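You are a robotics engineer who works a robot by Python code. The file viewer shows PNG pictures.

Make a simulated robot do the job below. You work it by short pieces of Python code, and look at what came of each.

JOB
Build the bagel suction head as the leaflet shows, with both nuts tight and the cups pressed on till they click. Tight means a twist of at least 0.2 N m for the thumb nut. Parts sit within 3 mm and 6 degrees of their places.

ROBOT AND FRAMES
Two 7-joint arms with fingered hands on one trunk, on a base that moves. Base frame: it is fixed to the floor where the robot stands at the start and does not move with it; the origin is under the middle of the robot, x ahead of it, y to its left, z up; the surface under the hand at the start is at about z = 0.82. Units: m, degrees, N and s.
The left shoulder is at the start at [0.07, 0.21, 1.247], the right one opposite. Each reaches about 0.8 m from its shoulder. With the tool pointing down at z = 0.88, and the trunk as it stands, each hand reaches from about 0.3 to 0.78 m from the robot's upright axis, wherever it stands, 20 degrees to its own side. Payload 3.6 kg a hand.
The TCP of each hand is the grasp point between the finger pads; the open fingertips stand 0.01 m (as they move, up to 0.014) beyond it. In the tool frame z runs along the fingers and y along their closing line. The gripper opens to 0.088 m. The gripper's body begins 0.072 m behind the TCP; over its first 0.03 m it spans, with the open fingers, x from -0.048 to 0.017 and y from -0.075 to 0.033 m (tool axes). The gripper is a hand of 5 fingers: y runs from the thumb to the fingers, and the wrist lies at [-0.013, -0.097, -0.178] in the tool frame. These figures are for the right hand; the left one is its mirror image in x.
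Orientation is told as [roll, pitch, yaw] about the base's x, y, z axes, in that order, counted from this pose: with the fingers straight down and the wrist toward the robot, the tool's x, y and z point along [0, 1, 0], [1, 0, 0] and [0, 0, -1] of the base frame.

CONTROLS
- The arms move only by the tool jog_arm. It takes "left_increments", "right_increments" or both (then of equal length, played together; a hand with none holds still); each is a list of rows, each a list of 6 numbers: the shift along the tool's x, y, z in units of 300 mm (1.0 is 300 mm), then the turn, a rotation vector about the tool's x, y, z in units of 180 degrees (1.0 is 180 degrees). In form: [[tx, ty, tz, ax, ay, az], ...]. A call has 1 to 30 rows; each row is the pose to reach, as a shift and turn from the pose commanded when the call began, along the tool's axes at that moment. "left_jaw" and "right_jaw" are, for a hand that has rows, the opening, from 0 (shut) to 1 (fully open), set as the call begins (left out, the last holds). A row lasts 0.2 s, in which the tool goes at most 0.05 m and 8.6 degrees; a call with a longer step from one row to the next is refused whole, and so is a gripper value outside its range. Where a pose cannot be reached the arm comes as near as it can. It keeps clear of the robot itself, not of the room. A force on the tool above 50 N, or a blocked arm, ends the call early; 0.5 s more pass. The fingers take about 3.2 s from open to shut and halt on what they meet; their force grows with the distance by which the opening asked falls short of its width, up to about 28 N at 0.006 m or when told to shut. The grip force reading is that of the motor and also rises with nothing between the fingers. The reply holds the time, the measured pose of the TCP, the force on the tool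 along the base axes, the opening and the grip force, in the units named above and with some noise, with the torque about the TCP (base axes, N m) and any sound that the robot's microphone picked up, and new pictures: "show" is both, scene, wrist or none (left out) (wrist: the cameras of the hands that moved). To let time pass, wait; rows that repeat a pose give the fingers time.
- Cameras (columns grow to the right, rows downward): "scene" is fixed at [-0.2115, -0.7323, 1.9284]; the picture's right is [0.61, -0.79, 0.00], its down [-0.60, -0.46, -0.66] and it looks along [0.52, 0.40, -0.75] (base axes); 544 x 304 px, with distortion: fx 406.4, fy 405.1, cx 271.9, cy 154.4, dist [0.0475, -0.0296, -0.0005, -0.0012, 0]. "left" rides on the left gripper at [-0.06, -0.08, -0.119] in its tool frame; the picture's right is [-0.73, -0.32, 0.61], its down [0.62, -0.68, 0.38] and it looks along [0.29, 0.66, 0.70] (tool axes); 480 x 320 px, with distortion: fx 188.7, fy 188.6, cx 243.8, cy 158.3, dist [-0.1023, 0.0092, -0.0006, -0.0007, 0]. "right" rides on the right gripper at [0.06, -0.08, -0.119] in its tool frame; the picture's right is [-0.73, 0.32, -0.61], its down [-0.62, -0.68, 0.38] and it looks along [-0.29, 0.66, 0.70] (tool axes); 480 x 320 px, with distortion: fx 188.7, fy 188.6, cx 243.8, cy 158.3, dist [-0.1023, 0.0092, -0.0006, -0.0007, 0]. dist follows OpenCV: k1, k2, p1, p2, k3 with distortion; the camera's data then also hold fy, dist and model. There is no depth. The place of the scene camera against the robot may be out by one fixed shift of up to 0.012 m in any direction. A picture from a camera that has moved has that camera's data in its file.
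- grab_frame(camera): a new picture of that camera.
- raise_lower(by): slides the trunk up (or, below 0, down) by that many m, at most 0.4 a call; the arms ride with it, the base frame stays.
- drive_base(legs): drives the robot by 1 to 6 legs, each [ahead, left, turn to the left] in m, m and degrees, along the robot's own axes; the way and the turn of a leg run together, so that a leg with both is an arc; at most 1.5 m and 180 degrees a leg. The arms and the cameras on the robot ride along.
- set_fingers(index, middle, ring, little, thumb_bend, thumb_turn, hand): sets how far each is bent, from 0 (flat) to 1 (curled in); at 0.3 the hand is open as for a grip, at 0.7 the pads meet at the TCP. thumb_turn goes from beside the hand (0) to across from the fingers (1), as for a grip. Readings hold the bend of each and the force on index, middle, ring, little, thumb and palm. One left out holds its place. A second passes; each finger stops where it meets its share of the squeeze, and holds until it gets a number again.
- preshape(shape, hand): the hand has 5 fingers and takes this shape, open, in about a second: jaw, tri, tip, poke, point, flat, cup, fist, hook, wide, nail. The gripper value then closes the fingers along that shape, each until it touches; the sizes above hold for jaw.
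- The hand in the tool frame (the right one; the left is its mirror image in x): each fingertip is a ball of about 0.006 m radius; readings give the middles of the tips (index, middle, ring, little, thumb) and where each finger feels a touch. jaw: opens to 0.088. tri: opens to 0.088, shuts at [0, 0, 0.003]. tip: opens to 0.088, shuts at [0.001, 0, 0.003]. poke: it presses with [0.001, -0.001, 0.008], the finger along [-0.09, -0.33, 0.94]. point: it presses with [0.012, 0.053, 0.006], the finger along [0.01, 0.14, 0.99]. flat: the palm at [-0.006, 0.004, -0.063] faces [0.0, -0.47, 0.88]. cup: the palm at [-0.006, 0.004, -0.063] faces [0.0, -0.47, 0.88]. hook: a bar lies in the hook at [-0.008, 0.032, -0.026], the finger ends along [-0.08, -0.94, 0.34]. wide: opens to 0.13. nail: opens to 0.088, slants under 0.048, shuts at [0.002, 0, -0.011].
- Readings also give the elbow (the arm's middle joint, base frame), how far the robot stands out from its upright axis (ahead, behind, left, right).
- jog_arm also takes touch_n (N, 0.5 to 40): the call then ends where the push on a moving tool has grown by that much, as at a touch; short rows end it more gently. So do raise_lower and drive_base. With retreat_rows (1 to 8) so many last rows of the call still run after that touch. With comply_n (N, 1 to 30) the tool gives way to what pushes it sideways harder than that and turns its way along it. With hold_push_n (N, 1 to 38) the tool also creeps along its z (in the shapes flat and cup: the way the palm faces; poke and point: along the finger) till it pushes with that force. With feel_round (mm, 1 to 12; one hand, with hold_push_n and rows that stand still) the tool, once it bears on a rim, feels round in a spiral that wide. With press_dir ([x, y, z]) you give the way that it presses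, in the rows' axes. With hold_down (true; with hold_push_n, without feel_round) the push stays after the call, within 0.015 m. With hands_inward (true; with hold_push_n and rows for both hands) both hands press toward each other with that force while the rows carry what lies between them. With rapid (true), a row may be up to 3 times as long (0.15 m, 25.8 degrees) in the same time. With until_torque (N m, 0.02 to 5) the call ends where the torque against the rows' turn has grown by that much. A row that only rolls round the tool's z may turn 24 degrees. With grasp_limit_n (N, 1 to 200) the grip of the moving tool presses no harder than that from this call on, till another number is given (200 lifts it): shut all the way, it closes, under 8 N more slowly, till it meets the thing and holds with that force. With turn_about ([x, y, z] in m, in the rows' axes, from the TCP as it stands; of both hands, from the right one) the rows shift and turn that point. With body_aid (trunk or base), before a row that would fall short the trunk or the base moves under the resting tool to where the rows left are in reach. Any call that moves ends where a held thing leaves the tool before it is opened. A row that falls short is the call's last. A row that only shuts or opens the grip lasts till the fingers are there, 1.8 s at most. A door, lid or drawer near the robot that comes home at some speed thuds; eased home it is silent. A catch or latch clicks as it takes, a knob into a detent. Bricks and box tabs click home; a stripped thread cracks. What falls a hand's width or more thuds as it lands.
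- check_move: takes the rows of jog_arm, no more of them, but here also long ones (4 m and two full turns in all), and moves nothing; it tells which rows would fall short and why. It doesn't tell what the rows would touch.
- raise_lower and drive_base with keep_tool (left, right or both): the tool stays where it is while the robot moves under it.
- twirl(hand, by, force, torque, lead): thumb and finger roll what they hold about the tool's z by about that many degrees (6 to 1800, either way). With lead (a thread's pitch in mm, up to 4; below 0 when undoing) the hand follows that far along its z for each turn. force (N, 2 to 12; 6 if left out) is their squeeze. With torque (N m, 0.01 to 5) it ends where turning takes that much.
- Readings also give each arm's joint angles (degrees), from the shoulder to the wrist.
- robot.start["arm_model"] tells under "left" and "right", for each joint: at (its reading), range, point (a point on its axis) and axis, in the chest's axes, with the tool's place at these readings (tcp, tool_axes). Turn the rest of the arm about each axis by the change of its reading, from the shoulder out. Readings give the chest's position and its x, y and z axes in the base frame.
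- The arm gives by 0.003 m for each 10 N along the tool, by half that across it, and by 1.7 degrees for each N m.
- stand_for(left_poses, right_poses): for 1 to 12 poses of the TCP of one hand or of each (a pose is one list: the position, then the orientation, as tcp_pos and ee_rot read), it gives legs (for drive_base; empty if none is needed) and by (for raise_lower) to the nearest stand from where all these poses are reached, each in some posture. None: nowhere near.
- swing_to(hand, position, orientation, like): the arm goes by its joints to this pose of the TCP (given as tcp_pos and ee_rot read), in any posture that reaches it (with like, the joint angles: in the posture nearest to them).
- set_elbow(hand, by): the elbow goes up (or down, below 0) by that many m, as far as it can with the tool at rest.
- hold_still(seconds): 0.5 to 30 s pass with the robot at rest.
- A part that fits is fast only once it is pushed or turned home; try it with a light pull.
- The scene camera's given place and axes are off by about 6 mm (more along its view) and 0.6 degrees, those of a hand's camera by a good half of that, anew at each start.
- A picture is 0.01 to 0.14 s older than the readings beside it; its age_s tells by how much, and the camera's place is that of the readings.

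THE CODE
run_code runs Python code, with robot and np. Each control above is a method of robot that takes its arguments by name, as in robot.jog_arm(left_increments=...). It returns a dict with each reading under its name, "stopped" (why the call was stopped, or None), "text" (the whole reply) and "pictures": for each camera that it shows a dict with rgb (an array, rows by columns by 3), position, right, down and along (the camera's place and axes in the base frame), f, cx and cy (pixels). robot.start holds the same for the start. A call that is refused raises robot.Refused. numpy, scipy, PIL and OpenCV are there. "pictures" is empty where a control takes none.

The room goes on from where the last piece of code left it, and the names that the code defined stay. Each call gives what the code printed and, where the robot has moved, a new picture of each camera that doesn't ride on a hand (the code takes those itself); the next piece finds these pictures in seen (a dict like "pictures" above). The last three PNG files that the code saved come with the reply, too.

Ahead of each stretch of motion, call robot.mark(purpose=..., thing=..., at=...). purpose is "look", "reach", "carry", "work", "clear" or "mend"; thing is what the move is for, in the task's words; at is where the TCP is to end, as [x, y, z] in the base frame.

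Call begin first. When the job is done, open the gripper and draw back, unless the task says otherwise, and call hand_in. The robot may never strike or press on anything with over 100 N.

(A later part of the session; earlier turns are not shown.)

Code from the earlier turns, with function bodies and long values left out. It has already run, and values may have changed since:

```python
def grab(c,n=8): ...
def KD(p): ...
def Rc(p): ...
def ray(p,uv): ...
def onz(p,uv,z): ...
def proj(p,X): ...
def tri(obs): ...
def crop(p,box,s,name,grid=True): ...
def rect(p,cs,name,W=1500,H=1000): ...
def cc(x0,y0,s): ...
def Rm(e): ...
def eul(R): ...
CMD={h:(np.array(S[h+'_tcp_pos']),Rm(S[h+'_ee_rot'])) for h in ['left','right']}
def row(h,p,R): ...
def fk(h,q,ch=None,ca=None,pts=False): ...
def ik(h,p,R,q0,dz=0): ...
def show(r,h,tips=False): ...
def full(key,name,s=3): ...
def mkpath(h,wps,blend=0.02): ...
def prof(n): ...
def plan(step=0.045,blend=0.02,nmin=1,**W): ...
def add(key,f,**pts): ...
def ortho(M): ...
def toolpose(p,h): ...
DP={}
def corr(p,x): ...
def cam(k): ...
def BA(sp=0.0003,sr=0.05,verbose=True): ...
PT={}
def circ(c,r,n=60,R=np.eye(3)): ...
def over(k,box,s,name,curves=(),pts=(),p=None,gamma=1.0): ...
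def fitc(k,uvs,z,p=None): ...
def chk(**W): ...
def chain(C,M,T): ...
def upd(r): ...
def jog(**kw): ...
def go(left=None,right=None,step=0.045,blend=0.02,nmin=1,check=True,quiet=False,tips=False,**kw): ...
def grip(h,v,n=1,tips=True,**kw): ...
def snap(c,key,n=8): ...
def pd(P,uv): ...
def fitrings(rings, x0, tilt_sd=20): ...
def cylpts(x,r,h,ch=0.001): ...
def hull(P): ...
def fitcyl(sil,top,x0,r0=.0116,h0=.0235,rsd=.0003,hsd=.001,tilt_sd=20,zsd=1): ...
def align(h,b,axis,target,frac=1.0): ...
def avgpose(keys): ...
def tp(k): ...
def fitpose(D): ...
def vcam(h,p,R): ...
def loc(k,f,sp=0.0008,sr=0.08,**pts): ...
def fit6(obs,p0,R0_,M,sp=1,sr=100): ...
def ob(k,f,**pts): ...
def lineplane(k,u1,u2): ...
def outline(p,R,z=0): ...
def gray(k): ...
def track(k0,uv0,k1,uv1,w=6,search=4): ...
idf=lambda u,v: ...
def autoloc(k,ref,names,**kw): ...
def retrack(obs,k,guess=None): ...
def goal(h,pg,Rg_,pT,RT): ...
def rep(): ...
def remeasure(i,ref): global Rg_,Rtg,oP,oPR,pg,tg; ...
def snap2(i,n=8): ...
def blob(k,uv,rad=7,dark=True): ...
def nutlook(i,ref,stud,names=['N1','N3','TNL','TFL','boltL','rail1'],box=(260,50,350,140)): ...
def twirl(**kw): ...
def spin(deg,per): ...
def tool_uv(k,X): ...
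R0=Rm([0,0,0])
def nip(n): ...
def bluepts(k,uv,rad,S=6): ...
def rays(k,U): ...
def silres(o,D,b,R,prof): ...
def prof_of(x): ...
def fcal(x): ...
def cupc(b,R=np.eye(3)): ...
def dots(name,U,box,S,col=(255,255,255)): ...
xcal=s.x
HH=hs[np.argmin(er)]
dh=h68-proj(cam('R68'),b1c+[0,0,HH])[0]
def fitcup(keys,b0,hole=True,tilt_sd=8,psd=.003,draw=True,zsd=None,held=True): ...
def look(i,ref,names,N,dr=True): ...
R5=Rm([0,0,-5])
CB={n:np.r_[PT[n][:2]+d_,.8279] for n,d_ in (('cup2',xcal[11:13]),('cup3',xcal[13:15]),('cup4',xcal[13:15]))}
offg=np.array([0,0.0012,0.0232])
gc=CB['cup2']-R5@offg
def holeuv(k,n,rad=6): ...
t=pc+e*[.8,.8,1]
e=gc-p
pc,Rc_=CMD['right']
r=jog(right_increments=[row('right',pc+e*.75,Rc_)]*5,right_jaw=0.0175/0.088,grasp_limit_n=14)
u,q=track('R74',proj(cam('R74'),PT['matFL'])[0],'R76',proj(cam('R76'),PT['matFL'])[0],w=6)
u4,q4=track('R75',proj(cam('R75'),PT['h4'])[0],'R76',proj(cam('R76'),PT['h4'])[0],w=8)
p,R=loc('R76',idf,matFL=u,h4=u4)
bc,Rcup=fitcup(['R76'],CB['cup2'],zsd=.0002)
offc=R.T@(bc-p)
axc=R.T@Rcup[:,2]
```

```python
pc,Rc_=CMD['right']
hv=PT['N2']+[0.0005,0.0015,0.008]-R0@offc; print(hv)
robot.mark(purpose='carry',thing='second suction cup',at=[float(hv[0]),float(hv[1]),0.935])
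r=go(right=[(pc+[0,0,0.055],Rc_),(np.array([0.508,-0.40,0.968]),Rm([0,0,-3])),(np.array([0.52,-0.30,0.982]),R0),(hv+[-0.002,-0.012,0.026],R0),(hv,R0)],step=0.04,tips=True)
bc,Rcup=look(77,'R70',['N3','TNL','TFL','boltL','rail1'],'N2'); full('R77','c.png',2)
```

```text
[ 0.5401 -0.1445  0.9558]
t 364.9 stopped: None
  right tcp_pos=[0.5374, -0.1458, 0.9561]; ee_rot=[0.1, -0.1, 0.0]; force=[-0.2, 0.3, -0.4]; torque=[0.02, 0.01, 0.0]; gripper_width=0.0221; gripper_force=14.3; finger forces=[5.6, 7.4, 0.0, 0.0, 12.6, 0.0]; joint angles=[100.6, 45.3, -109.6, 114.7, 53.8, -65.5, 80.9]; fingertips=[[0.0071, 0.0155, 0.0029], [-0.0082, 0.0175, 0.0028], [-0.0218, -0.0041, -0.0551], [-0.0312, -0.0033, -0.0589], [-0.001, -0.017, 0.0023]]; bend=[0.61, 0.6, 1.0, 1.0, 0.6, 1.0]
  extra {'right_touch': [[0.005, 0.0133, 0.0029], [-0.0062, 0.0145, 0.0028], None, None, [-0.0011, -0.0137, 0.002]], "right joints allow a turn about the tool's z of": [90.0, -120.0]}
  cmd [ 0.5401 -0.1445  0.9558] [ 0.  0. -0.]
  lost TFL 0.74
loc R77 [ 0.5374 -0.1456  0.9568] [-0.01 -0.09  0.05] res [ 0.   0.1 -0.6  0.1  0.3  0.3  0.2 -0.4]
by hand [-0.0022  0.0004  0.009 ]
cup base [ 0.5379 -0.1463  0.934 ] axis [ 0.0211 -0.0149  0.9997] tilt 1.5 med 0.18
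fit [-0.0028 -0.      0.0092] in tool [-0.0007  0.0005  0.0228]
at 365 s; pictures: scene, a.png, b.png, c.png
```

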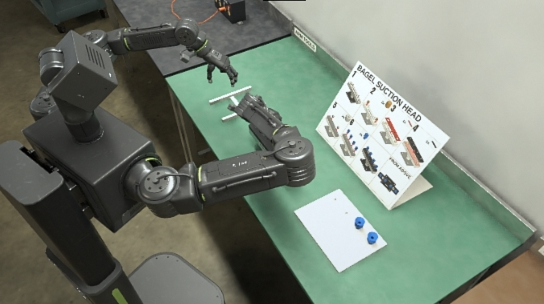

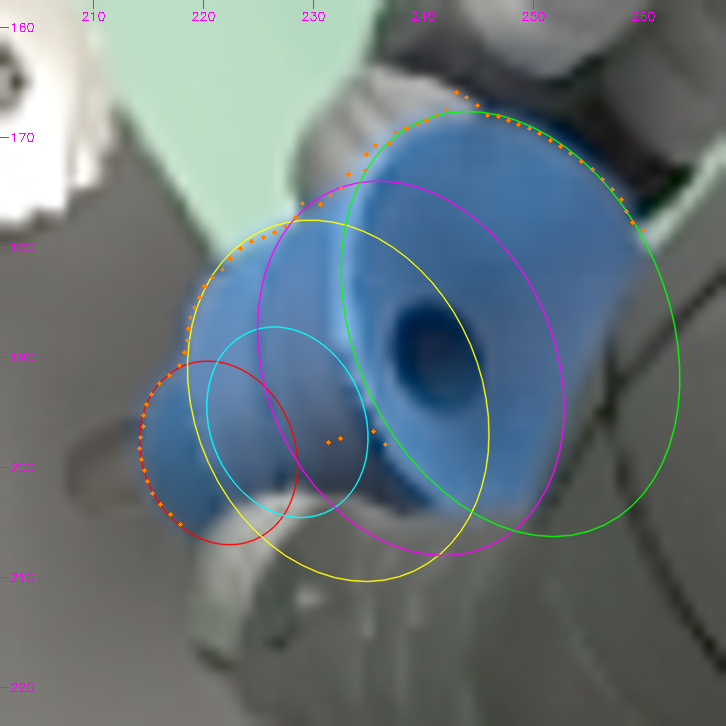

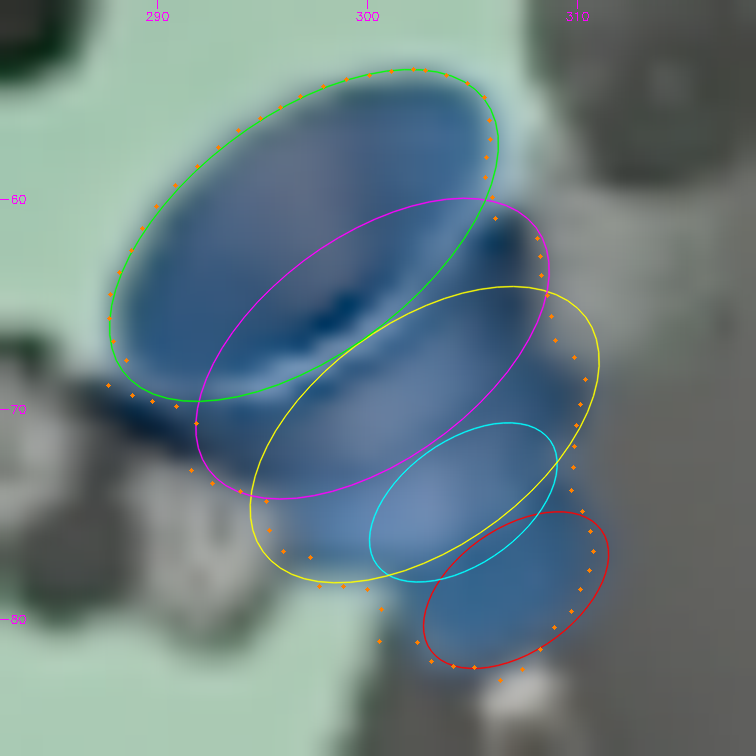

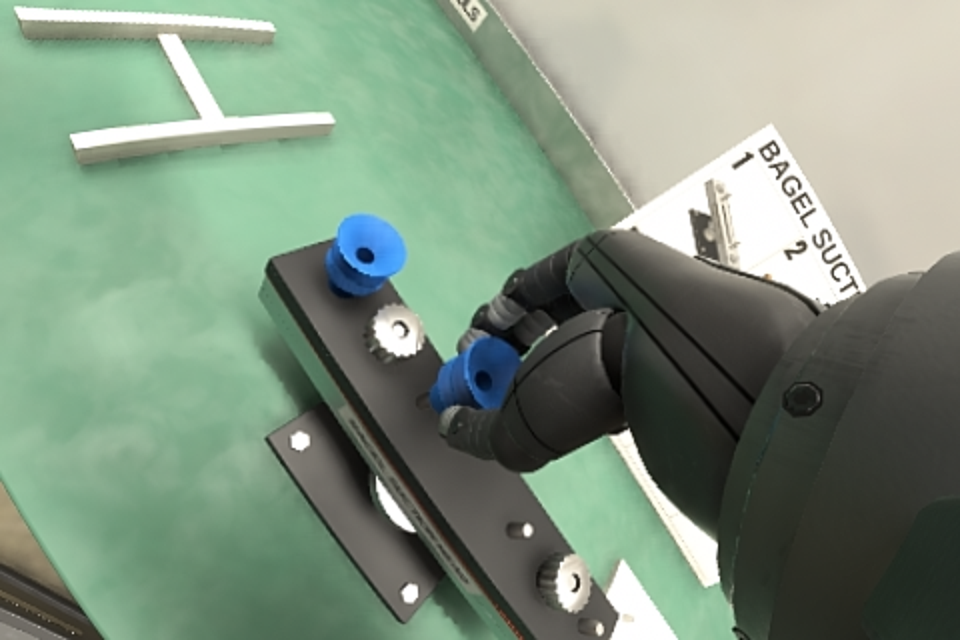

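```python
p,R=tp('R77'); offc=R.T@(bc-p)
tgt=PT['N2']+[0,0,0.003]; tgt[:2]+=0.2*(bc-tgt)[:2]
pa,Ra=align('right',bc,Rcup[:,2],tgt,0.6)
r=go(right=[(pa,Ra)],step=0.003)
bc,Rcup=look(78,'R77',['N3','TNL','boltL','boltR','rail1'],'N2')
```

```text
t 366.1 stopped: None
  right tcp_pos=[0.5394, -0.1463, 0.95]; ee_rot=[-0.4, -0.4, 0.0]; force=[0.7, 0.2, -0.2]; torque=[0.0, 0.0, 0.02]; gripper_width=0.0215; gripper_force=14.0; finger forces=[5.8, 6.5, 0.0, 0.0, 11.6, 0.1]; joint angles=[99.8, 44.8, -109.8, 113.9, 52.6, -65.3, 81.2]
  extra {'right_touch': [[0.0056, 0.0135, 0.003], [-0.0058, 0.014, 0.0024], None, None, [-0.0015, -0.0129, 0.0024]], "right joints allow a turn about the tool's z of": [90.0, -130.0]}
  cmd [ 0.5421 -0.1443  0.9496] [-0.51 -0.72  0.  ]
loc R78 [ 0.5404 -0.1459  0.9504] [-0.33 -0.42 -0.01] res [ 0.2 -0.2 -0.1 -0.1  0.2 -0.1  0.   0.  -0.   0.2]
by hand [ 0.0004 -0.0005  0.0029]
cup base [ 0.5413 -0.1469  0.9274] axis [-0.0068 -0.0079  0.9999] tilt 0.6 med 0.18
fit [ 0.0006 -0.0006  0.0027] in tool [-0.0008  0.0007  0.023 ]
at 366 s; pictures: scene, a.png, b.png
```

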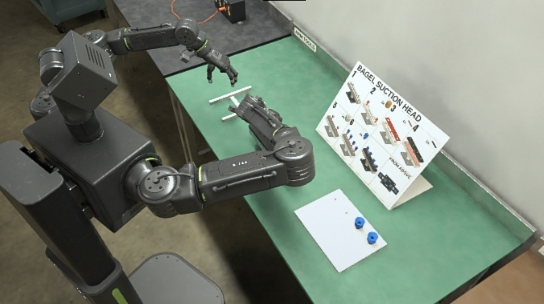

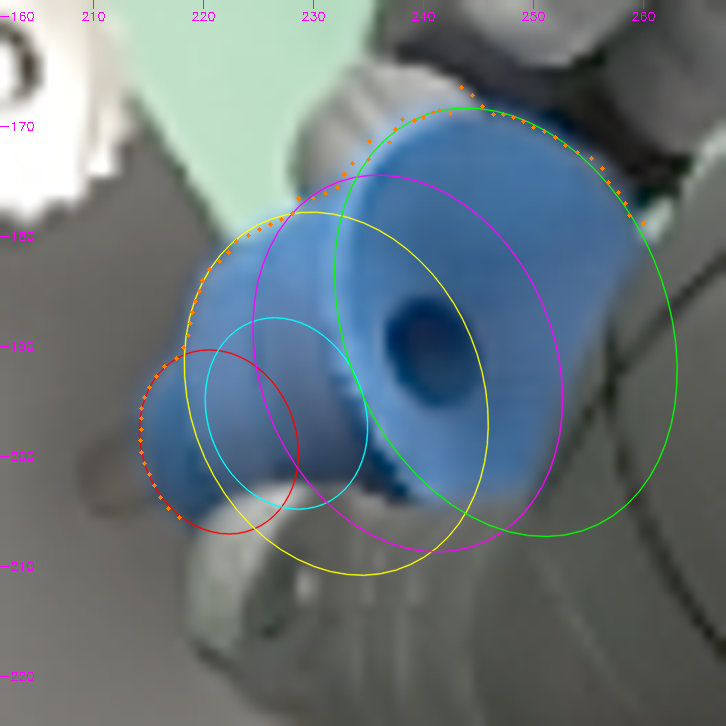

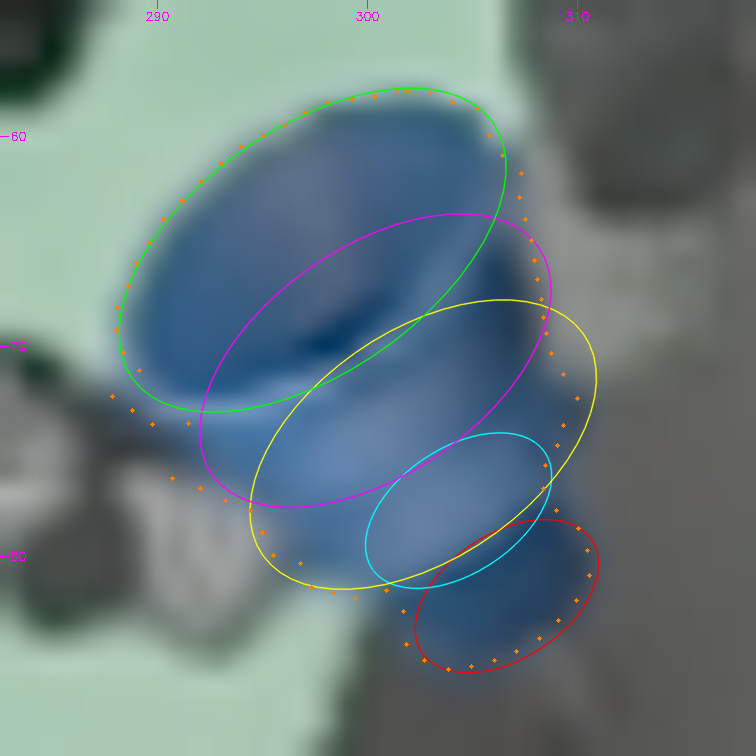

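```python
def press(N,bc,thing,frac=.7,tn=7):
    pc,Rc_=CMD['right']; d=np.r_[(PT[N]-bc)[:2]*frac,0]; dz=bc[2]-0.912+0.0015
    robot.mark(purpose='work',thing=thing,at=[float(PT[N][0]-.001),float(PT[N][1]),0.935])
    return go(right=[(pc+d-[0,0,0.002],Rc_),(pc+d-[0,0,dz],Rc_)],step=0.002,blend=0.0005,touch_n=tn)
r=press('N2',bc,'second suction cup')
bc,Rcup=look(79,'R78',['N3','TNL','boltL','boltR','rail1'],'N2',False)
```

```text
t 368.7 stopped: None
  right tcp_pos=[0.54, -0.143, 0.9342]; ee_rot=[-0.4, -0.4, 0.0]; force=[-0.6, 0.1, 2.5]; torque=[0.01, 0.03, 0.01]; gripper_width=0.0218; gripper_force=14.0; finger forces=[6.2, 6.3, 0.0, 0.0, 12.6, 0.1]; joint angles=[97.6, 44.3, -110.3, 113.2, 50.2, -64.4, 82.2]
  extra {'right_touch': [[0.0046, 0.0133, 0.0034], [-0.007, 0.0127, 0.003], None, None, [0.0002, -0.0125, 0.0019]], "right joints allow a turn about the tool's z of": [90.0, -130.0], 'heard': 'snap'}
  cmd [ 0.5417 -0.1439  0.9326] [-0.51 -0.72  0.  ]
loc R79 [ 0.5404 -0.1448  0.9348] [-0.33 -0.41  0.05] res [-0.   0.   0.1  0.1  0.1 -0.1  0.1 -0.1 -0.1 -0.1]
by hand [ 0.0004  0.0006 -0.0128]
cup base [ 0.5408 -0.1457  0.9122] axis [0.0081 0.0043 1.    ] tilt 0.5 med 0.23
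fit [ 0.0001  0.0006 -0.0126] in tool [-0.0007  0.0002  0.0226]
at 369 s; pictures: scene
```

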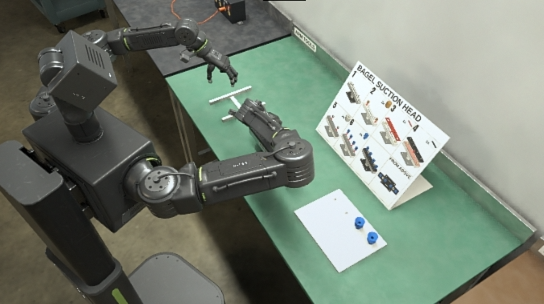

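```python
def pull():
    pc,Rc_=CMD['right']
    r=jog(right_increments=[row('right',pc+[0,0,z],Rc_) for z in (.0012,.0024,.0034,.0034,.0034,.0034)],touch_n=6); show(r,'right'); return r
r=pull()
bc,Rcup=look(80,'R79',['N3','TNL','boltL','boltR','rail1'],'N2',False)
R15=Rm([0,0,-15]); gc=CB['cup3']-R15@offg; pc,Rc_=CMD['right']
W=[(pc+[0,0,0.05],R0),(np.array([0.515,-0.32,0.978]),Rm([0,0,-3])),(gc+[0.002,0.015,0.075],R15),(gc+[0.001,0.001,0.032],R15)]
print(robot.check_move(**plan(0.04,0.02,1,right=W+[(gc,R15)]))['text'])
```

```text
t 370.1 stopped: None
  right tcp_pos=[0.5414, -0.1435, 0.9349]; ee_rot=[-0.3, -0.3, -0.1]; force=[0.1, 0.5, -4.8]; torque=[-0.01, 0.03, 0.01]; gripper_width=0.0215; gripper_force=13.8; finger forces=[6.4, 6.3, 0.1, 0.1, 11.7, 0.0]; joint angles=[97.8, 44.4, -110.1, 113.5, 50.4, -64.7, 82.2]
  extra {'left_mean force': [0.09, 0.12, -0.02], 'right_mean force': [0.05, 0.38, -4.19], 'right_touch': [[0.0051, 0.0134, 0.0034], [-0.0069, 0.0138, 0.0031], None, None, [0.0001, -0.0127, 0.0018]], "right joints allow a turn about the tool's z of": [90.0, -130.0]}
loc R80 [ 0.5404 -0.1449  0.9355] [-0.33 -0.28  0.02] res [ 0.1  0.  -0.1  0.  -0.1 -0.1 -0.1  0.1  0.1  0. ]
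by hand [ 0.0004  0.0005 -0.0121]
cup base [ 0.5405 -0.1454  0.9127] axis [0.0036 0.0017 1.    ] tilt 0.2 med 0.18
fit [-0.0001  0.0008 -0.0121] in tool [-0.0004  0.      0.0228]
every row is in reach
right fingertips at the last pose, as now bent (base frame): [[0.489, -0.548, 0.848], [0.486, -0.563, 0.848], [0.462, -0.571, 0.906], [0.46, -0.58, 0.91], [0.455, -0.546, 0.849]]
at 370 s; pictures: scene
```

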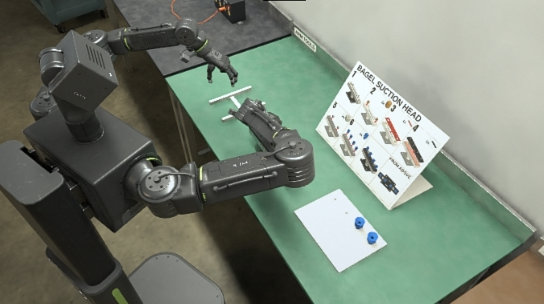

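```python
robot.mark(purpose='clear',thing='second suction cup',at=[0.541,-0.144,0.985])
r=grip('right',0.046/0.088,tips=False)
robot.mark(purpose='reach',thing='third suction cup',at=[float(v) for v in gc])
r=go(right=W,step=0.04)
snap2(81); DP['L81']=DP['L70'].copy()
u,q=track('R74',proj(cam('R74'),PT['matFL'])[0],'R81',proj(cam('R81'),PT['matFL'])[0],w=6)
p,R=loc('R81',idf,matFL=u,h3=holeuv('R81','h3')); e=gc-p; print(q,e); full('R81','a.png',2); full('L81','b.png',2)
```

```text
t 372.8 stopped: None
  right tcp_pos=[0.5411, -0.1433, 0.9349]; ee_rot=[-0.3, -0.4, 0.1]; force=[0.2, -0.2, 0.7]; torque=[-0.01, -0.01, -0.03]; gripper_width=0.0452; gripper_force=0.1; finger forces=[0.0, 0.1, 0.0, 0.1, 0.1, 0.0]; joint angles=[97.7, 44.4, -110.1, 113.5, 50.3, -64.7, 82.3]
  extra {'left_mean force': [0.2, -0.12, 0.12], 'right_mean force': [0.02, 0.03, -0.42], "right joints allow a turn about the tool's z of": [90.0, -130.0]}
t 377.0 stopped: None
  right tcp_pos=[0.4735, -0.55, 0.8814]; ee_rot=[0.0, 0.2, -15.0]; force=[-0.9, 0.1, -0.6]; torque=[-0.01, 0.01, -0.03]; gripper_width=0.0455; gripper_force=0.0; finger forces=[0.0, 0.0, 0.0, 0.0, 0.0, 0.0]; joint angles=[90.5, 89.5, -110.5, 91.4, 71.8, -35.5, 28.1]
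  extra {"right joints allow a turn about the tool's z of": [100.0, -10.0]}
  cmd [ 0.4741 -0.5492  0.8831] [  0.   0. -15.]
loc R81 [ 0.4736 -0.551   0.881 ] [ -0.07   0.17 -14.89] res [-0.3  0.3  0.2 -0. ]
0.9937454194755115 [-0.0004  0.0008 -0.0299]
at 377 s; pictures: scene, a.png, b.png
```

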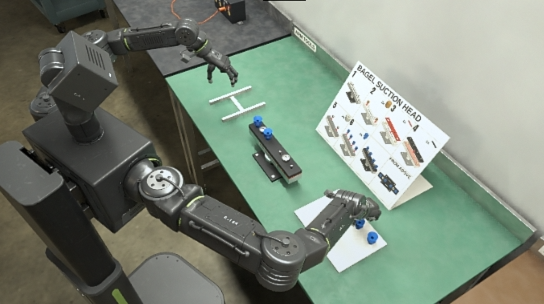

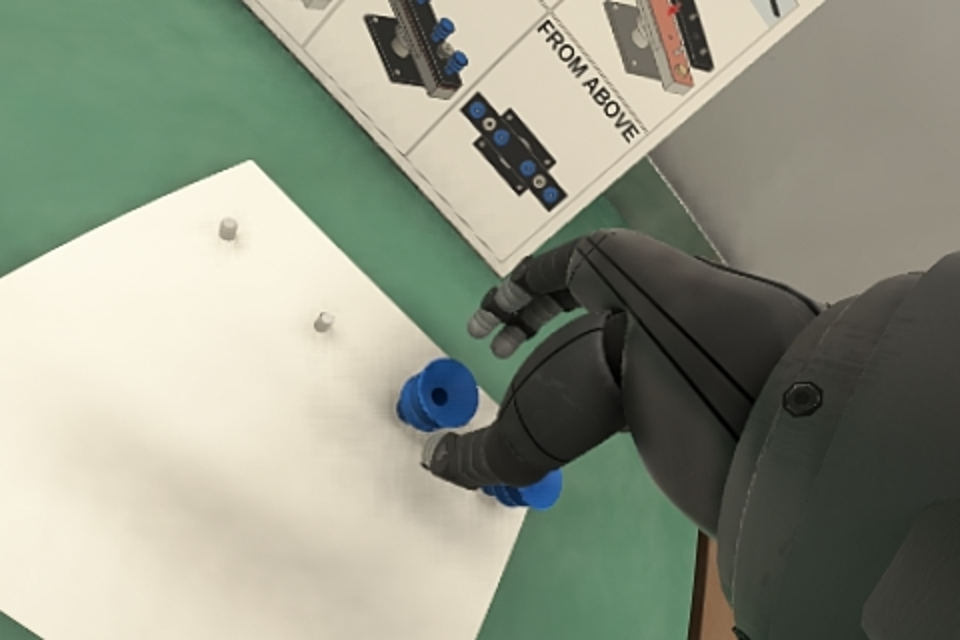

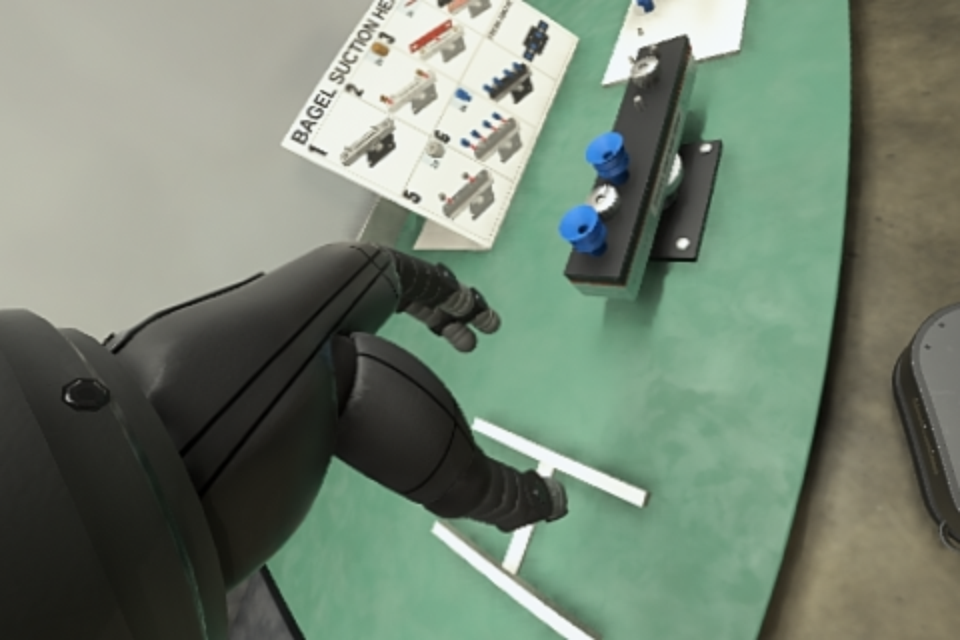

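```python
pc,Rc_=CMD['right']; t=pc+e*[.8,.8,1]+[0,-0.001,-0.001]
r=go(right=[(t,R15)],step=0.012,right_jaw=0.040/0.088)
snap('right','R82')
u,q=track('R81',proj(cam('R81'),PT['matFL'])[0],'R82',proj(cam('R82'),PT['matFL'])[0],w=6)
p,R=loc('R82',idf,matFL=u,h3=holeuv('R82','h3',7)); e=gc-p; print(q,e)
assert np.linalg.norm(e)<.004
pc,Rc_=CMD['right']
r=jog(right_increments=[row('right',pc+e*.75,Rc_)]*5,right_jaw=0.0175/0.088,grasp_limit_n=14); show(r,'right',True)
snap('right','R83')
u,q=track('R82',proj(cam('R82'),PT['matFL'])[0],'R83',proj(cam('R83'),PT['matFL'])[0],w=6)
u4,q4=track('R82',proj(cam('R82'),PT['h4'])[0],'R83',proj(cam('R83'),PT['h4'])[0],w=6)
PT['peg2']=CB['cup2']+[0,0,.005]; u2,q2=track('R82',proj(cam('R82'),PT['peg2'])[0],'R83',proj(cam('R83'),PT['peg2'])[0],w=8); print(q,q2,q4)
p,R=loc('R83',idf,matFL=u,peg2=u2)
bc,Rcup=fitcup(['R83'],CB['cup3'],zsd=.0002); offc=R.T@(bc-p); axc=R.T@Rcup[:,2]; print(offc,axc)
```

```text
t 378.6 stopped: None
  right tcp_pos=[0.4721, -0.5497, 0.8526]; ee_rot=[0.1, 0.2, -15.0]; force=[0.2, 0.3, -1.1]; torque=[0.01, 0.0, -0.02]; gripper_width=0.0395; gripper_force=0.0; finger forces=[0.1, 0.0, 0.0, 0.0, 0.1, 0.0]; joint angles=[86.8, 87.4, -112.4, 89.5, 69.5, -30.2, 31.7]
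  extra {"right joints allow a turn about the tool's z of": [110.0, 0.0]}
  cmd [ 0.4738 -0.5495  0.8522] [  0.   0. -15.]
loc R82 [ 0.4724 -0.5495  0.8517] [ -0.03   0.24 -14.95] res [-0.   0.   0.1 -0.1]
0.9914581317302903 [ 0.0008 -0.0007 -0.0006]
t 380.6 stopped: None
  right tcp_pos=[0.4731, -0.55, 0.8511]; ee_rot=[0.1, 0.2, -15.0]; force=[-0.8, 0.7, 0.3]; torque=[0.02, 0.0, 0.01]; gripper_width=0.022; gripper_force=14.0; finger forces=[6.5, 6.9, 0.0, 0.0, 12.0, 0.1]; joint angles=[86.7, 87.3, -112.4, 89.2, 69.8, -30.1, 31.4]; fingertips=[[0.0065, 0.0173, 0.0029], [-0.0067, 0.0165, 0.0031], [-0.0212, -0.0062, -0.0529], [-0.0305, -0.0061, -0.0579], [0.0016, -0.0179, 0.0019]]; bend=[0.6, 0.61, 1.0, 1.0, 0.6, 1.0]
  extra {'left_mean force': [-0.09, -0.2, 0.31], 'right_mean force': [0.17, 0.03, -0.25], 'right_touch': [[0.0053, 0.0147, 0.0025], [-0.0053, 0.0131, 0.0036], None, None, [0.0009, -0.014, 0.0023]], "right joints allow a turn about the tool's z of": [110.0, 0.0]}
0.9989643683374481 0.9770703397608633 0.9707897085912975
loc R83 [ 0.4724 -0.5506  0.8517] [ -0.03   0.22 -14.97] res [ 0.   0.2 -0.1 -0.3]
cup base [ 0.4731 -0.5499  0.8297] axis [-0.0188  0.0126  0.9997] tilt 1.3 med 0.1
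[0.0008 0.0005 0.022 ] [ 0.0068 -0.0253 -0.9997]
at 381 s; pictures: scene, a.png
```

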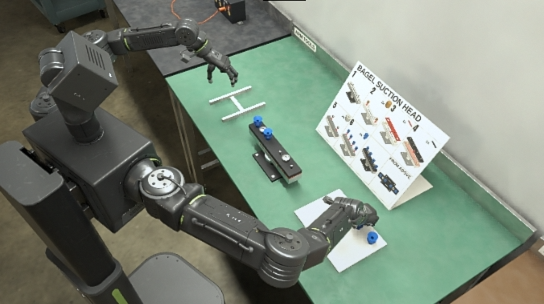

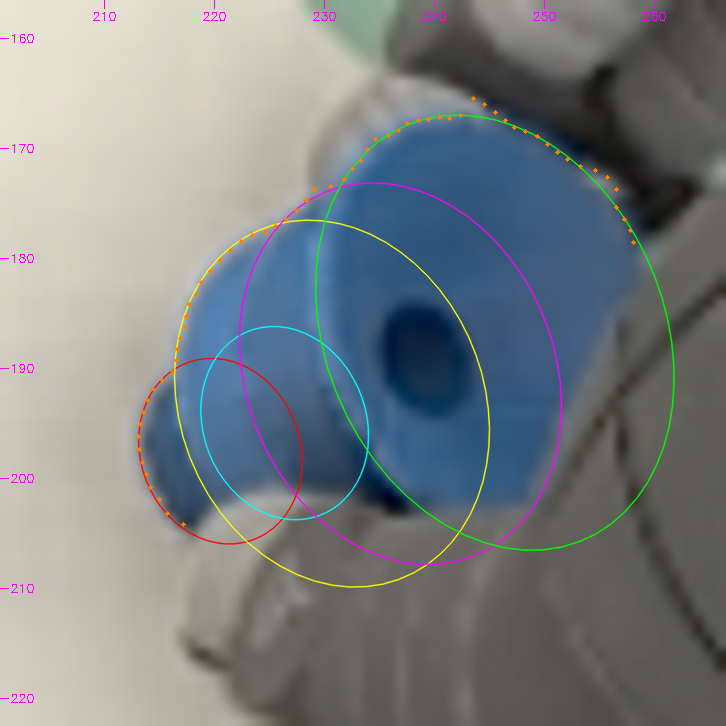

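```python
pc,Rc_=CMD['right']; offc=np.array([0.0002,0.001,0.0228])
hv=PT['N3']+[0.0015,0.0015,0.0075]-R0@offc; print(hv)
robot.mark(purpose='carry',thing='third suction cup',at=[float(hv[0]),float(hv[1]),0.935])
r=go(right=[(pc+[0,0,0.055],Rc_),(np.array([0.495,-0.40,0.968]),Rm([0,0,-5])),(np.array([0.503,-0.31,0.98]),R0),(hv+[-0.001,-0.010,0.025],R0),(hv,R0)],step=0.04,tips=True)
bc,Rcup=look(84,'R77',['TNL','boltL','boltR','N4','rail1'],'N3'); full('R84','c.png',2)
```

```text
[ 0.5117 -0.2188  0.9552]
t 384.1 stopped: None
  right tcp_pos=[0.514, -0.2183, 0.9545]; ee_rot=[-0.1, 0.1, -0.2]; force=[0.5, -0.8, 0.6]; torque=[0.02, -0.03, -0.01]; gripper_width=0.022; gripper_force=14.3; finger forces=[6.4, 6.8, 0.0, 0.0, 12.0, 0.1]; joint angles=[93.6, 61.0, -101.5, 120.9, 52.2, -65.8, 70.2]; fingertips=[[0.0065, 0.0173, 0.0029], [-0.0067, 0.0165, 0.0031], [-0.0208, -0.0041, -0.0544], [-0.0307, -0.0036, -0.0594], [0.0016, -0.0179, 0.0019]]; bend=[0.6, 0.61, 1.0, 1.0, 0.6, 1.0]
  extra {'right_touch': [[0.005, 0.0149, 0.0027], [-0.0056, 0.0135, 0.0032], None, None, [0.0014, -0.0128, 0.0021]], "right joints allow a turn about the tool's z of": [100.0, -130.0]}
  cmd [ 0.5117 -0.2188  0.9552] [0. 0. 0.]
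loc R84 [ 0.5133 -0.2185  0.9549] [-0.04  0.08 -0.11] res [-0.6 -0.1  0.2  0.   0.2  0.1  0.  -0.   0.2 -0.1]
by hand [0.003  0.0018 0.0072]
cup base [ 0.5143 -0.2185  0.9311] axis [0.0131 0.0083 0.9999] tilt 0.9 med 0.15
fit [0.0031 0.0017 0.0062] in tool [0.     0.0011 0.0237]
at 384 s; pictures: scene, a.png, b.png, c.png
```

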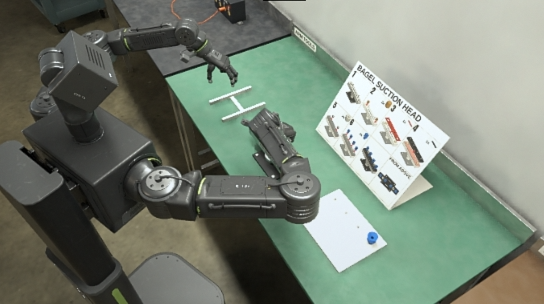

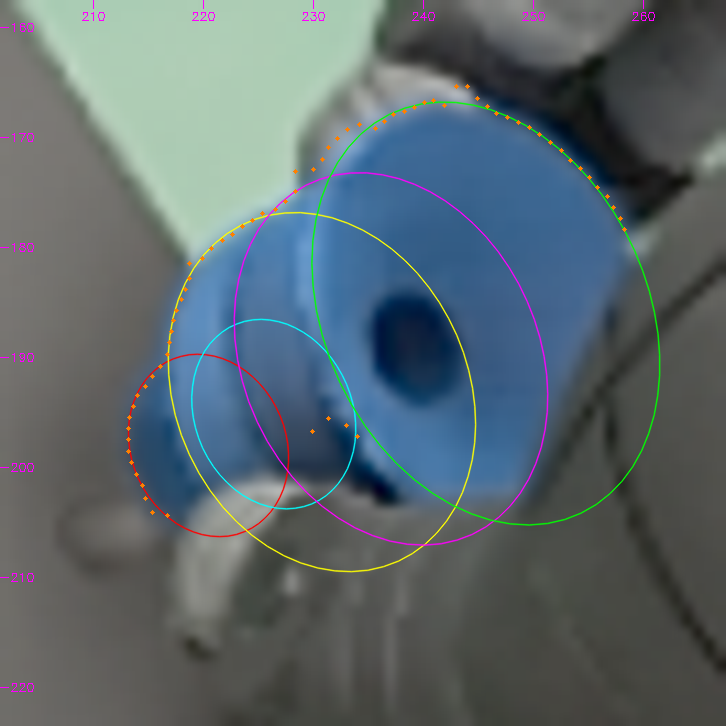

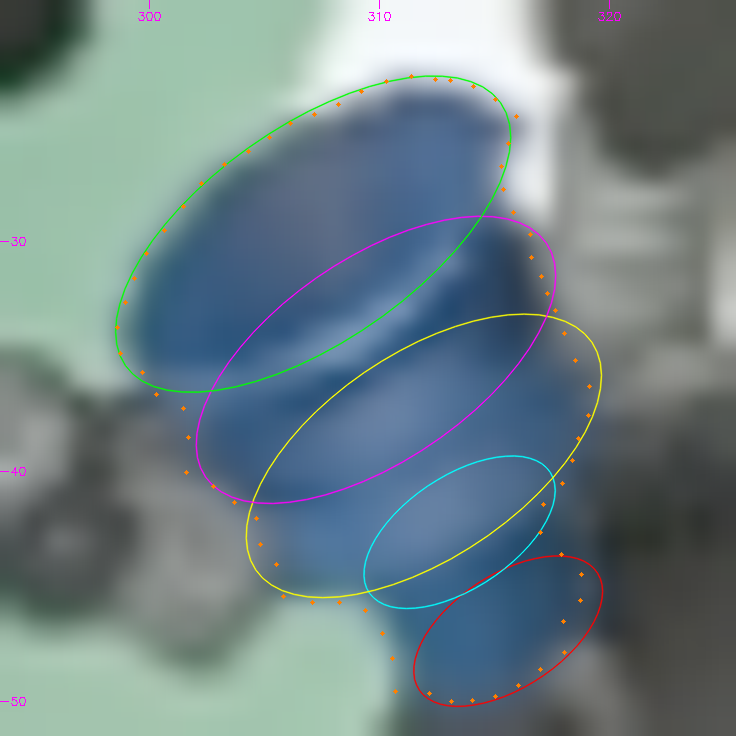

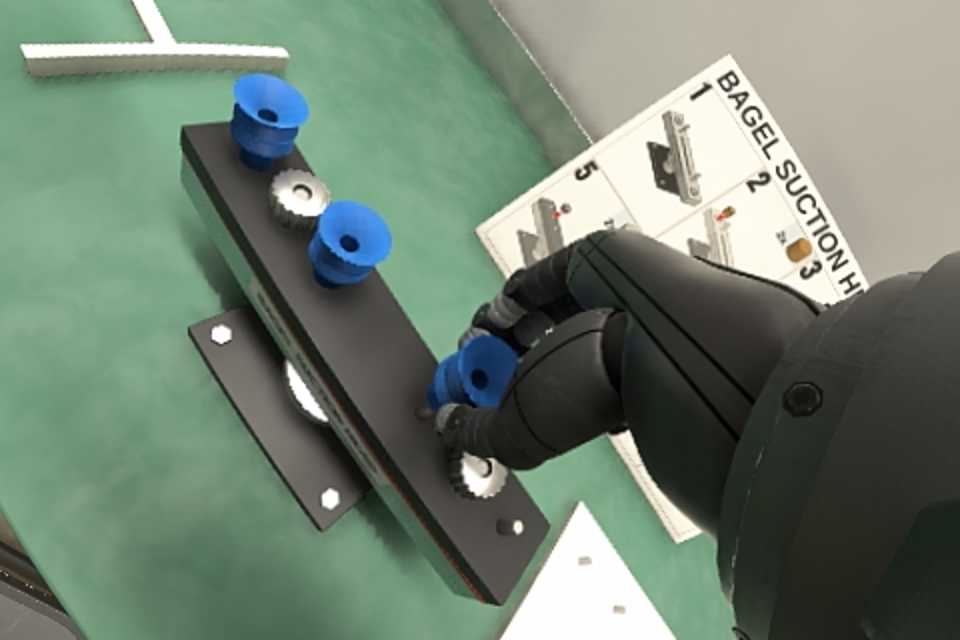

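```python
p,R=tp('R84'); offc=R.T@(bc-p)
tgt=PT['N3']+[0,0,0.003]; tgt[:2]+=0.15*(bc-tgt)[:2]
pc,Rc_=CMD['right']
r=go(right=[(pc+tgt-bc,Rc_)],step=0.003)
bc,Rcup=look(85,'R84',['TNL','boltL','boltR','N4','rail1'],'N3')
if np.linalg.norm((bc-PT['N3'])[:2])<0.0013:
    r=press('N3',bc,'third suction cup')
    bc,Rcup=look(86,'R84',['TNL','boltL','boltR','N4','rail1'],'N3')
```

```text
t 384.9 stopped: None
  right tcp_pos=[0.5088, -0.2191, 0.9527]; ee_rot=[-0.1, 0.1, -0.2]; force=[-0.1, -0.4, 0.1]; torque=[-0.01, 0.02, 0.01]; gripper_width=0.022; gripper_force=14.1; finger forces=[6.3, 6.8, 0.0, 0.1, 12.0, 0.0]; joint angles=[93.3, 61.7, -101.6, 121.7, 51.6, -65.8, 70.5]
  extra {'right_touch': [[0.0053, 0.0138, 0.0033], [-0.0062, 0.0137, 0.0024], None, None, [0.0014, -0.0134, 0.0021]], "right joints allow a turn about the tool's z of": [100.0, -130.0]}
  cmd [ 0.5091 -0.2202  0.9519] [-0.  0.  0.]
loc R85 [ 0.5091 -0.2201  0.9523] [ 0.03  0.04 -0.14] res [-0.2 -0.1  0.2  0.1  0.1  0.1  0.1 -0.1 -0.1  0.2]
by hand [-0.0011  0.      0.0037]
cup base [ 0.5105 -0.2203  0.9284] axis [0.0009 0.0126 0.9999] tilt 0.7 med 0.2
fit [-0.0007 -0.0002  0.0035] in tool [-0.0002  0.0015  0.0239]
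t 387.5 stopped: None
  right tcp_pos=[0.5088, -0.2208, 0.9358]; ee_rot=[0.0, 0.0, -0.3]; force=[2.5, 1.0, 2.8]; torque=[0.03, -0.03, -0.01]; gripper_width=0.0215; gripper_force=14.1; finger forces=[6.3, 7.4, 0.0, 0.1, 12.4, 0.0]; joint angles=[91.9, 61.5, -103.6, 121.2, 48.7, -63.8, 72.2]
  extra {'right_touch': [[0.0059, 0.0136, 0.0027], [-0.0057, 0.0134, 0.0024], None, None, [0.0008, -0.0132, 0.0023]], "right joints allow a turn about the tool's z of": [100.0, -140.0]}
  cmd [ 0.5096 -0.2201  0.9341] [-0.  0.  0.]
loc R86 [ 0.5091 -0.2209  0.936 ] [ 0.05 -0.05 -0.14] res [-0.1 -0.3  0.1  0.1 -0.1  0.1 -0.  -0.1  0.1  0.1]
by hand [-0.0011 -0.0007 -0.0126]
cup base [ 0.511  -0.2202  0.9129] axis [-0.0193 -0.0116  0.9997] tilt 1.3 med 0.2
fit [-0.0003 -0.0001 -0.012 ] in tool [0.0007 0.0018 0.0231]
at 388 s; pictures: scene, a.png, b.png
```

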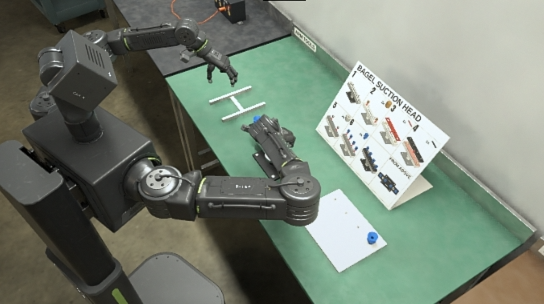

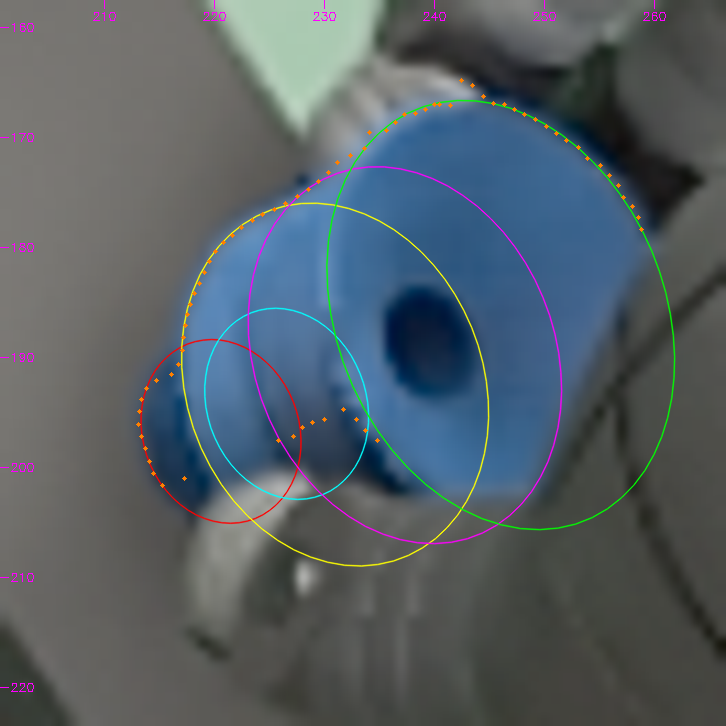

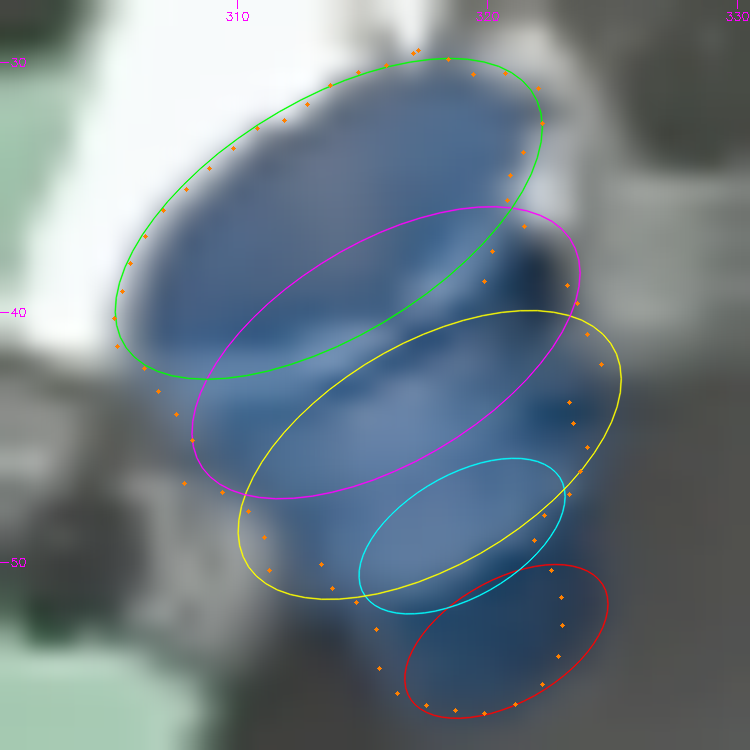

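```python
pc,Rc_=CMD['right']
r=jog(right_increments=[row('right',pc+np.array([0.0008,0.0003,-0.002])*a,Rc_) for a in (.5,1,1,1)],touch_n=8); show(r,'right')
bc,Rcup=look(87,'R86',['TNL','boltL','boltR','N4','rail1'],'N3',False)
```

```text
t 388.5 stopped: None
  right tcp_pos=[0.5099, -0.2206, 0.9351]; ee_rot=[0.0, 0.1, -0.3]; force=[1.7, 1.1, 4.7]; torque=[0.03, 0.01, 0.02]; gripper_width=0.0219; gripper_force=13.9; finger forces=[6.3, 7.2, 0.1, 0.0, 12.3, 0.0]; joint angles=[91.8, 61.3, -103.6, 121.0, 48.6, -63.7, 72.2]
  extra {'left_mean force': [-0.43, 0.0, 0.29], 'right_mean force': [2.52, 1.72, 4.31], 'right_touch': [[0.0061, 0.0144, 0.003], [-0.0072, 0.0126, 0.0021], None, None, [0.001, -0.0118, 0.0019]], "right joints allow a turn about the tool's z of": [100.0, -140.0], 'heard': 'snap'}
loc R87 [ 0.5094 -0.2206  0.9349] [ 0.03 -0.02 -0.21] res [-0.   0.1  0.  -0.   0.3 -0.   0.1 -0.2 -0.4 -0. ]
by hand [-0.0007 -0.0004 -0.0138]
cup base [ 0.5112 -0.22    0.912 ] axis [-0.0043 -0.0001  1.    ] tilt 0.2 med 0.23
fit [-0.      0.0001 -0.0129] in tool [0.0006 0.0018 0.0229]
at 389 s; pictures: scene
```

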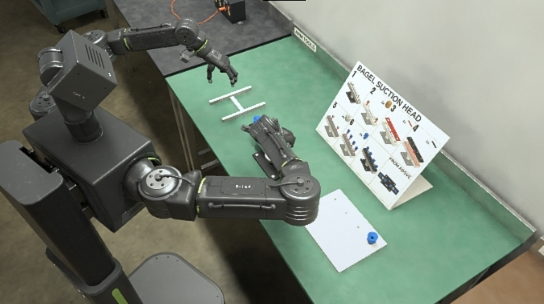

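```python
def pull(h=.0034):
    pc,Rc_=CMD['right']
    r=jog(right_increments=[row('right',pc+[0,0,h*z],Rc_) for z in (.35,.7,1,1,1,1)],touch_n=9); show(r,'right'); return r
r=pull(.004)
bc,Rcup=look(88,'R87',['TNL','boltL','boltR','N4','rail1'],'N3',False)
assert r['right_mean force'][2]<-1.2 and bc[2]<0.9133
R22=Rm([0,0,-24]); gc=CB['cup4']-R22@offg; pc,Rc_=CMD['right']
W=[(pc+[0,0,0.048],R0),(np.array([0.495,-0.35,0.975]),Rm([0,0,-5])),(gc+[0.002,0.015,0.07],R22),(gc+[0.001,0.001,0.032],R22)]
c=robot.check_move(**plan(0.04,0.02,1,right=W+[(gc,R22)]))['text']; print(c); assert 'every row' in c
robot.mark(purpose='clear',thing='third suction cup',at=[0.51,-0.22,0.984])
r=grip('right',0.046/0.088,tips=False)
robot.mark(purpose='reach',thing='fourth suction cup',at=[float(v) for v in gc])
r=go(right=W,step=0.04)
snap2(89); DP['L89']=DP['L70'].copy()
u,q=track('R81',proj(cam('R81'),PT['matFL'])[0],'R89',proj(cam('R89'),PT['matFL'])[0],w=6)
p,R=loc('R89',idf,matFL=u,h4=holeuv('R89','h4')); e=gc-p; print(q,e); full('R89','a.png',2); full('L89','b.png',2)
```

```text
t 390.0 stopped: None
  right tcp_pos=[0.5104, -0.2198, 0.9354]; ee_rot=[-0.1, 0.2, -0.2]; force=[0.1, 1.4, -4.9]; torque=[0.04, 0.05, 0.03]; gripper_width=0.0218; gripper_force=13.8; finger forces=[6.1, 6.3, 0.1, 0.0, 12.2, 0.0]; joint angles=[91.9, 61.3, -103.4, 121.1, 49.0, -64.0, 72.0]
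  extra {'left_mean force': [-0.01, 0.12, 0.09], 'right_mean force': [0.77, 1.12, -2.56], 'right_touch': [[0.0067, 0.0141, 0.0031], [-0.0053, 0.0129, 0.0021], None, None, [0.0005, -0.0129, 0.0024]], "right joints allow a turn about the tool's z of": [100.0, -130.0]}
loc R88 [ 0.5098 -0.2208  0.9354] [ 0.12  0.19 -0.17] res [-0.2 -0.1 -0.  -0.1 -0.1  0.   0.2 -0.   0.   0. ]
by hand [-0.0005 -0.0006 -0.0132]
cup base [ 0.5113 -0.2205  0.9117] axis [-0.0041  0.0164  0.9999] tilt 1.0 med 0.18
fit [ 0.0001 -0.0004 -0.0132] in tool [0.0002 0.0016 0.0237]
every row is in reach
right fingertips at the last pose, as now bent (base frame): [[0.467, -0.606, 0.848], [0.46, -0.62, 0.848], [0.436, -0.625, 0.906], [0.432, -0.633, 0.91], [0.434, -0.599, 0.849]]
t 391.7 stopped: None
  right tcp_pos=[0.5096, -0.2203, 0.9368]; ee_rot=[-0.1, 0.2, -0.2]; force=[1.4, -2.0, 0.8]; torque=[-0.01, 0.0, 0.03]; gripper_width=0.0452; gripper_force=0.1; finger forces=[0.1, 0.1, 0.1, 0.1, 0.0, 0.1]; joint angles=[92.0, 61.3, -103.4, 121.1, 49.1, -64.0, 71.9]
  extra {'left_mean force': [-0.06, -0.13, 0.06], 'right_mean force': [0.14, 0.31, -1.03], "right joints allow a turn about the tool's z of": [100.0, -130.0]}
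t 395.6 stopped: None
  right tcp_pos=[0.4481, -0.6046, 0.8818]; ee_rot=[0.1, 0.0, -23.8]; force=[-0.4, -0.3, 0.2]; torque=[0.02, 0.01, 0.0]; gripper_width=0.0453; gripper_force=0.1; finger forces=[0.0, 0.0, 0.0, 0.0, 0.1, 0.1]; joint angles=[84.5, 92.6, -104.7, 86.9, 73.0, -35.5, 29.6]
  extra {"right joints allow a turn about the tool's z of": [100.0, -10.0]}
  cmd [ 0.4508 -0.6046  0.8831] [  0.   0. -24.]
loc R89 [ 0.4476 -0.6048  0.8816] [  0.09   0.17 -23.94] res [-0.1 -0.   0.2  0.1]
0.9912824205091784 [ 0.0021 -0.0009 -0.0305]
at 396 s; pictures: scene, a.png, b.png
```

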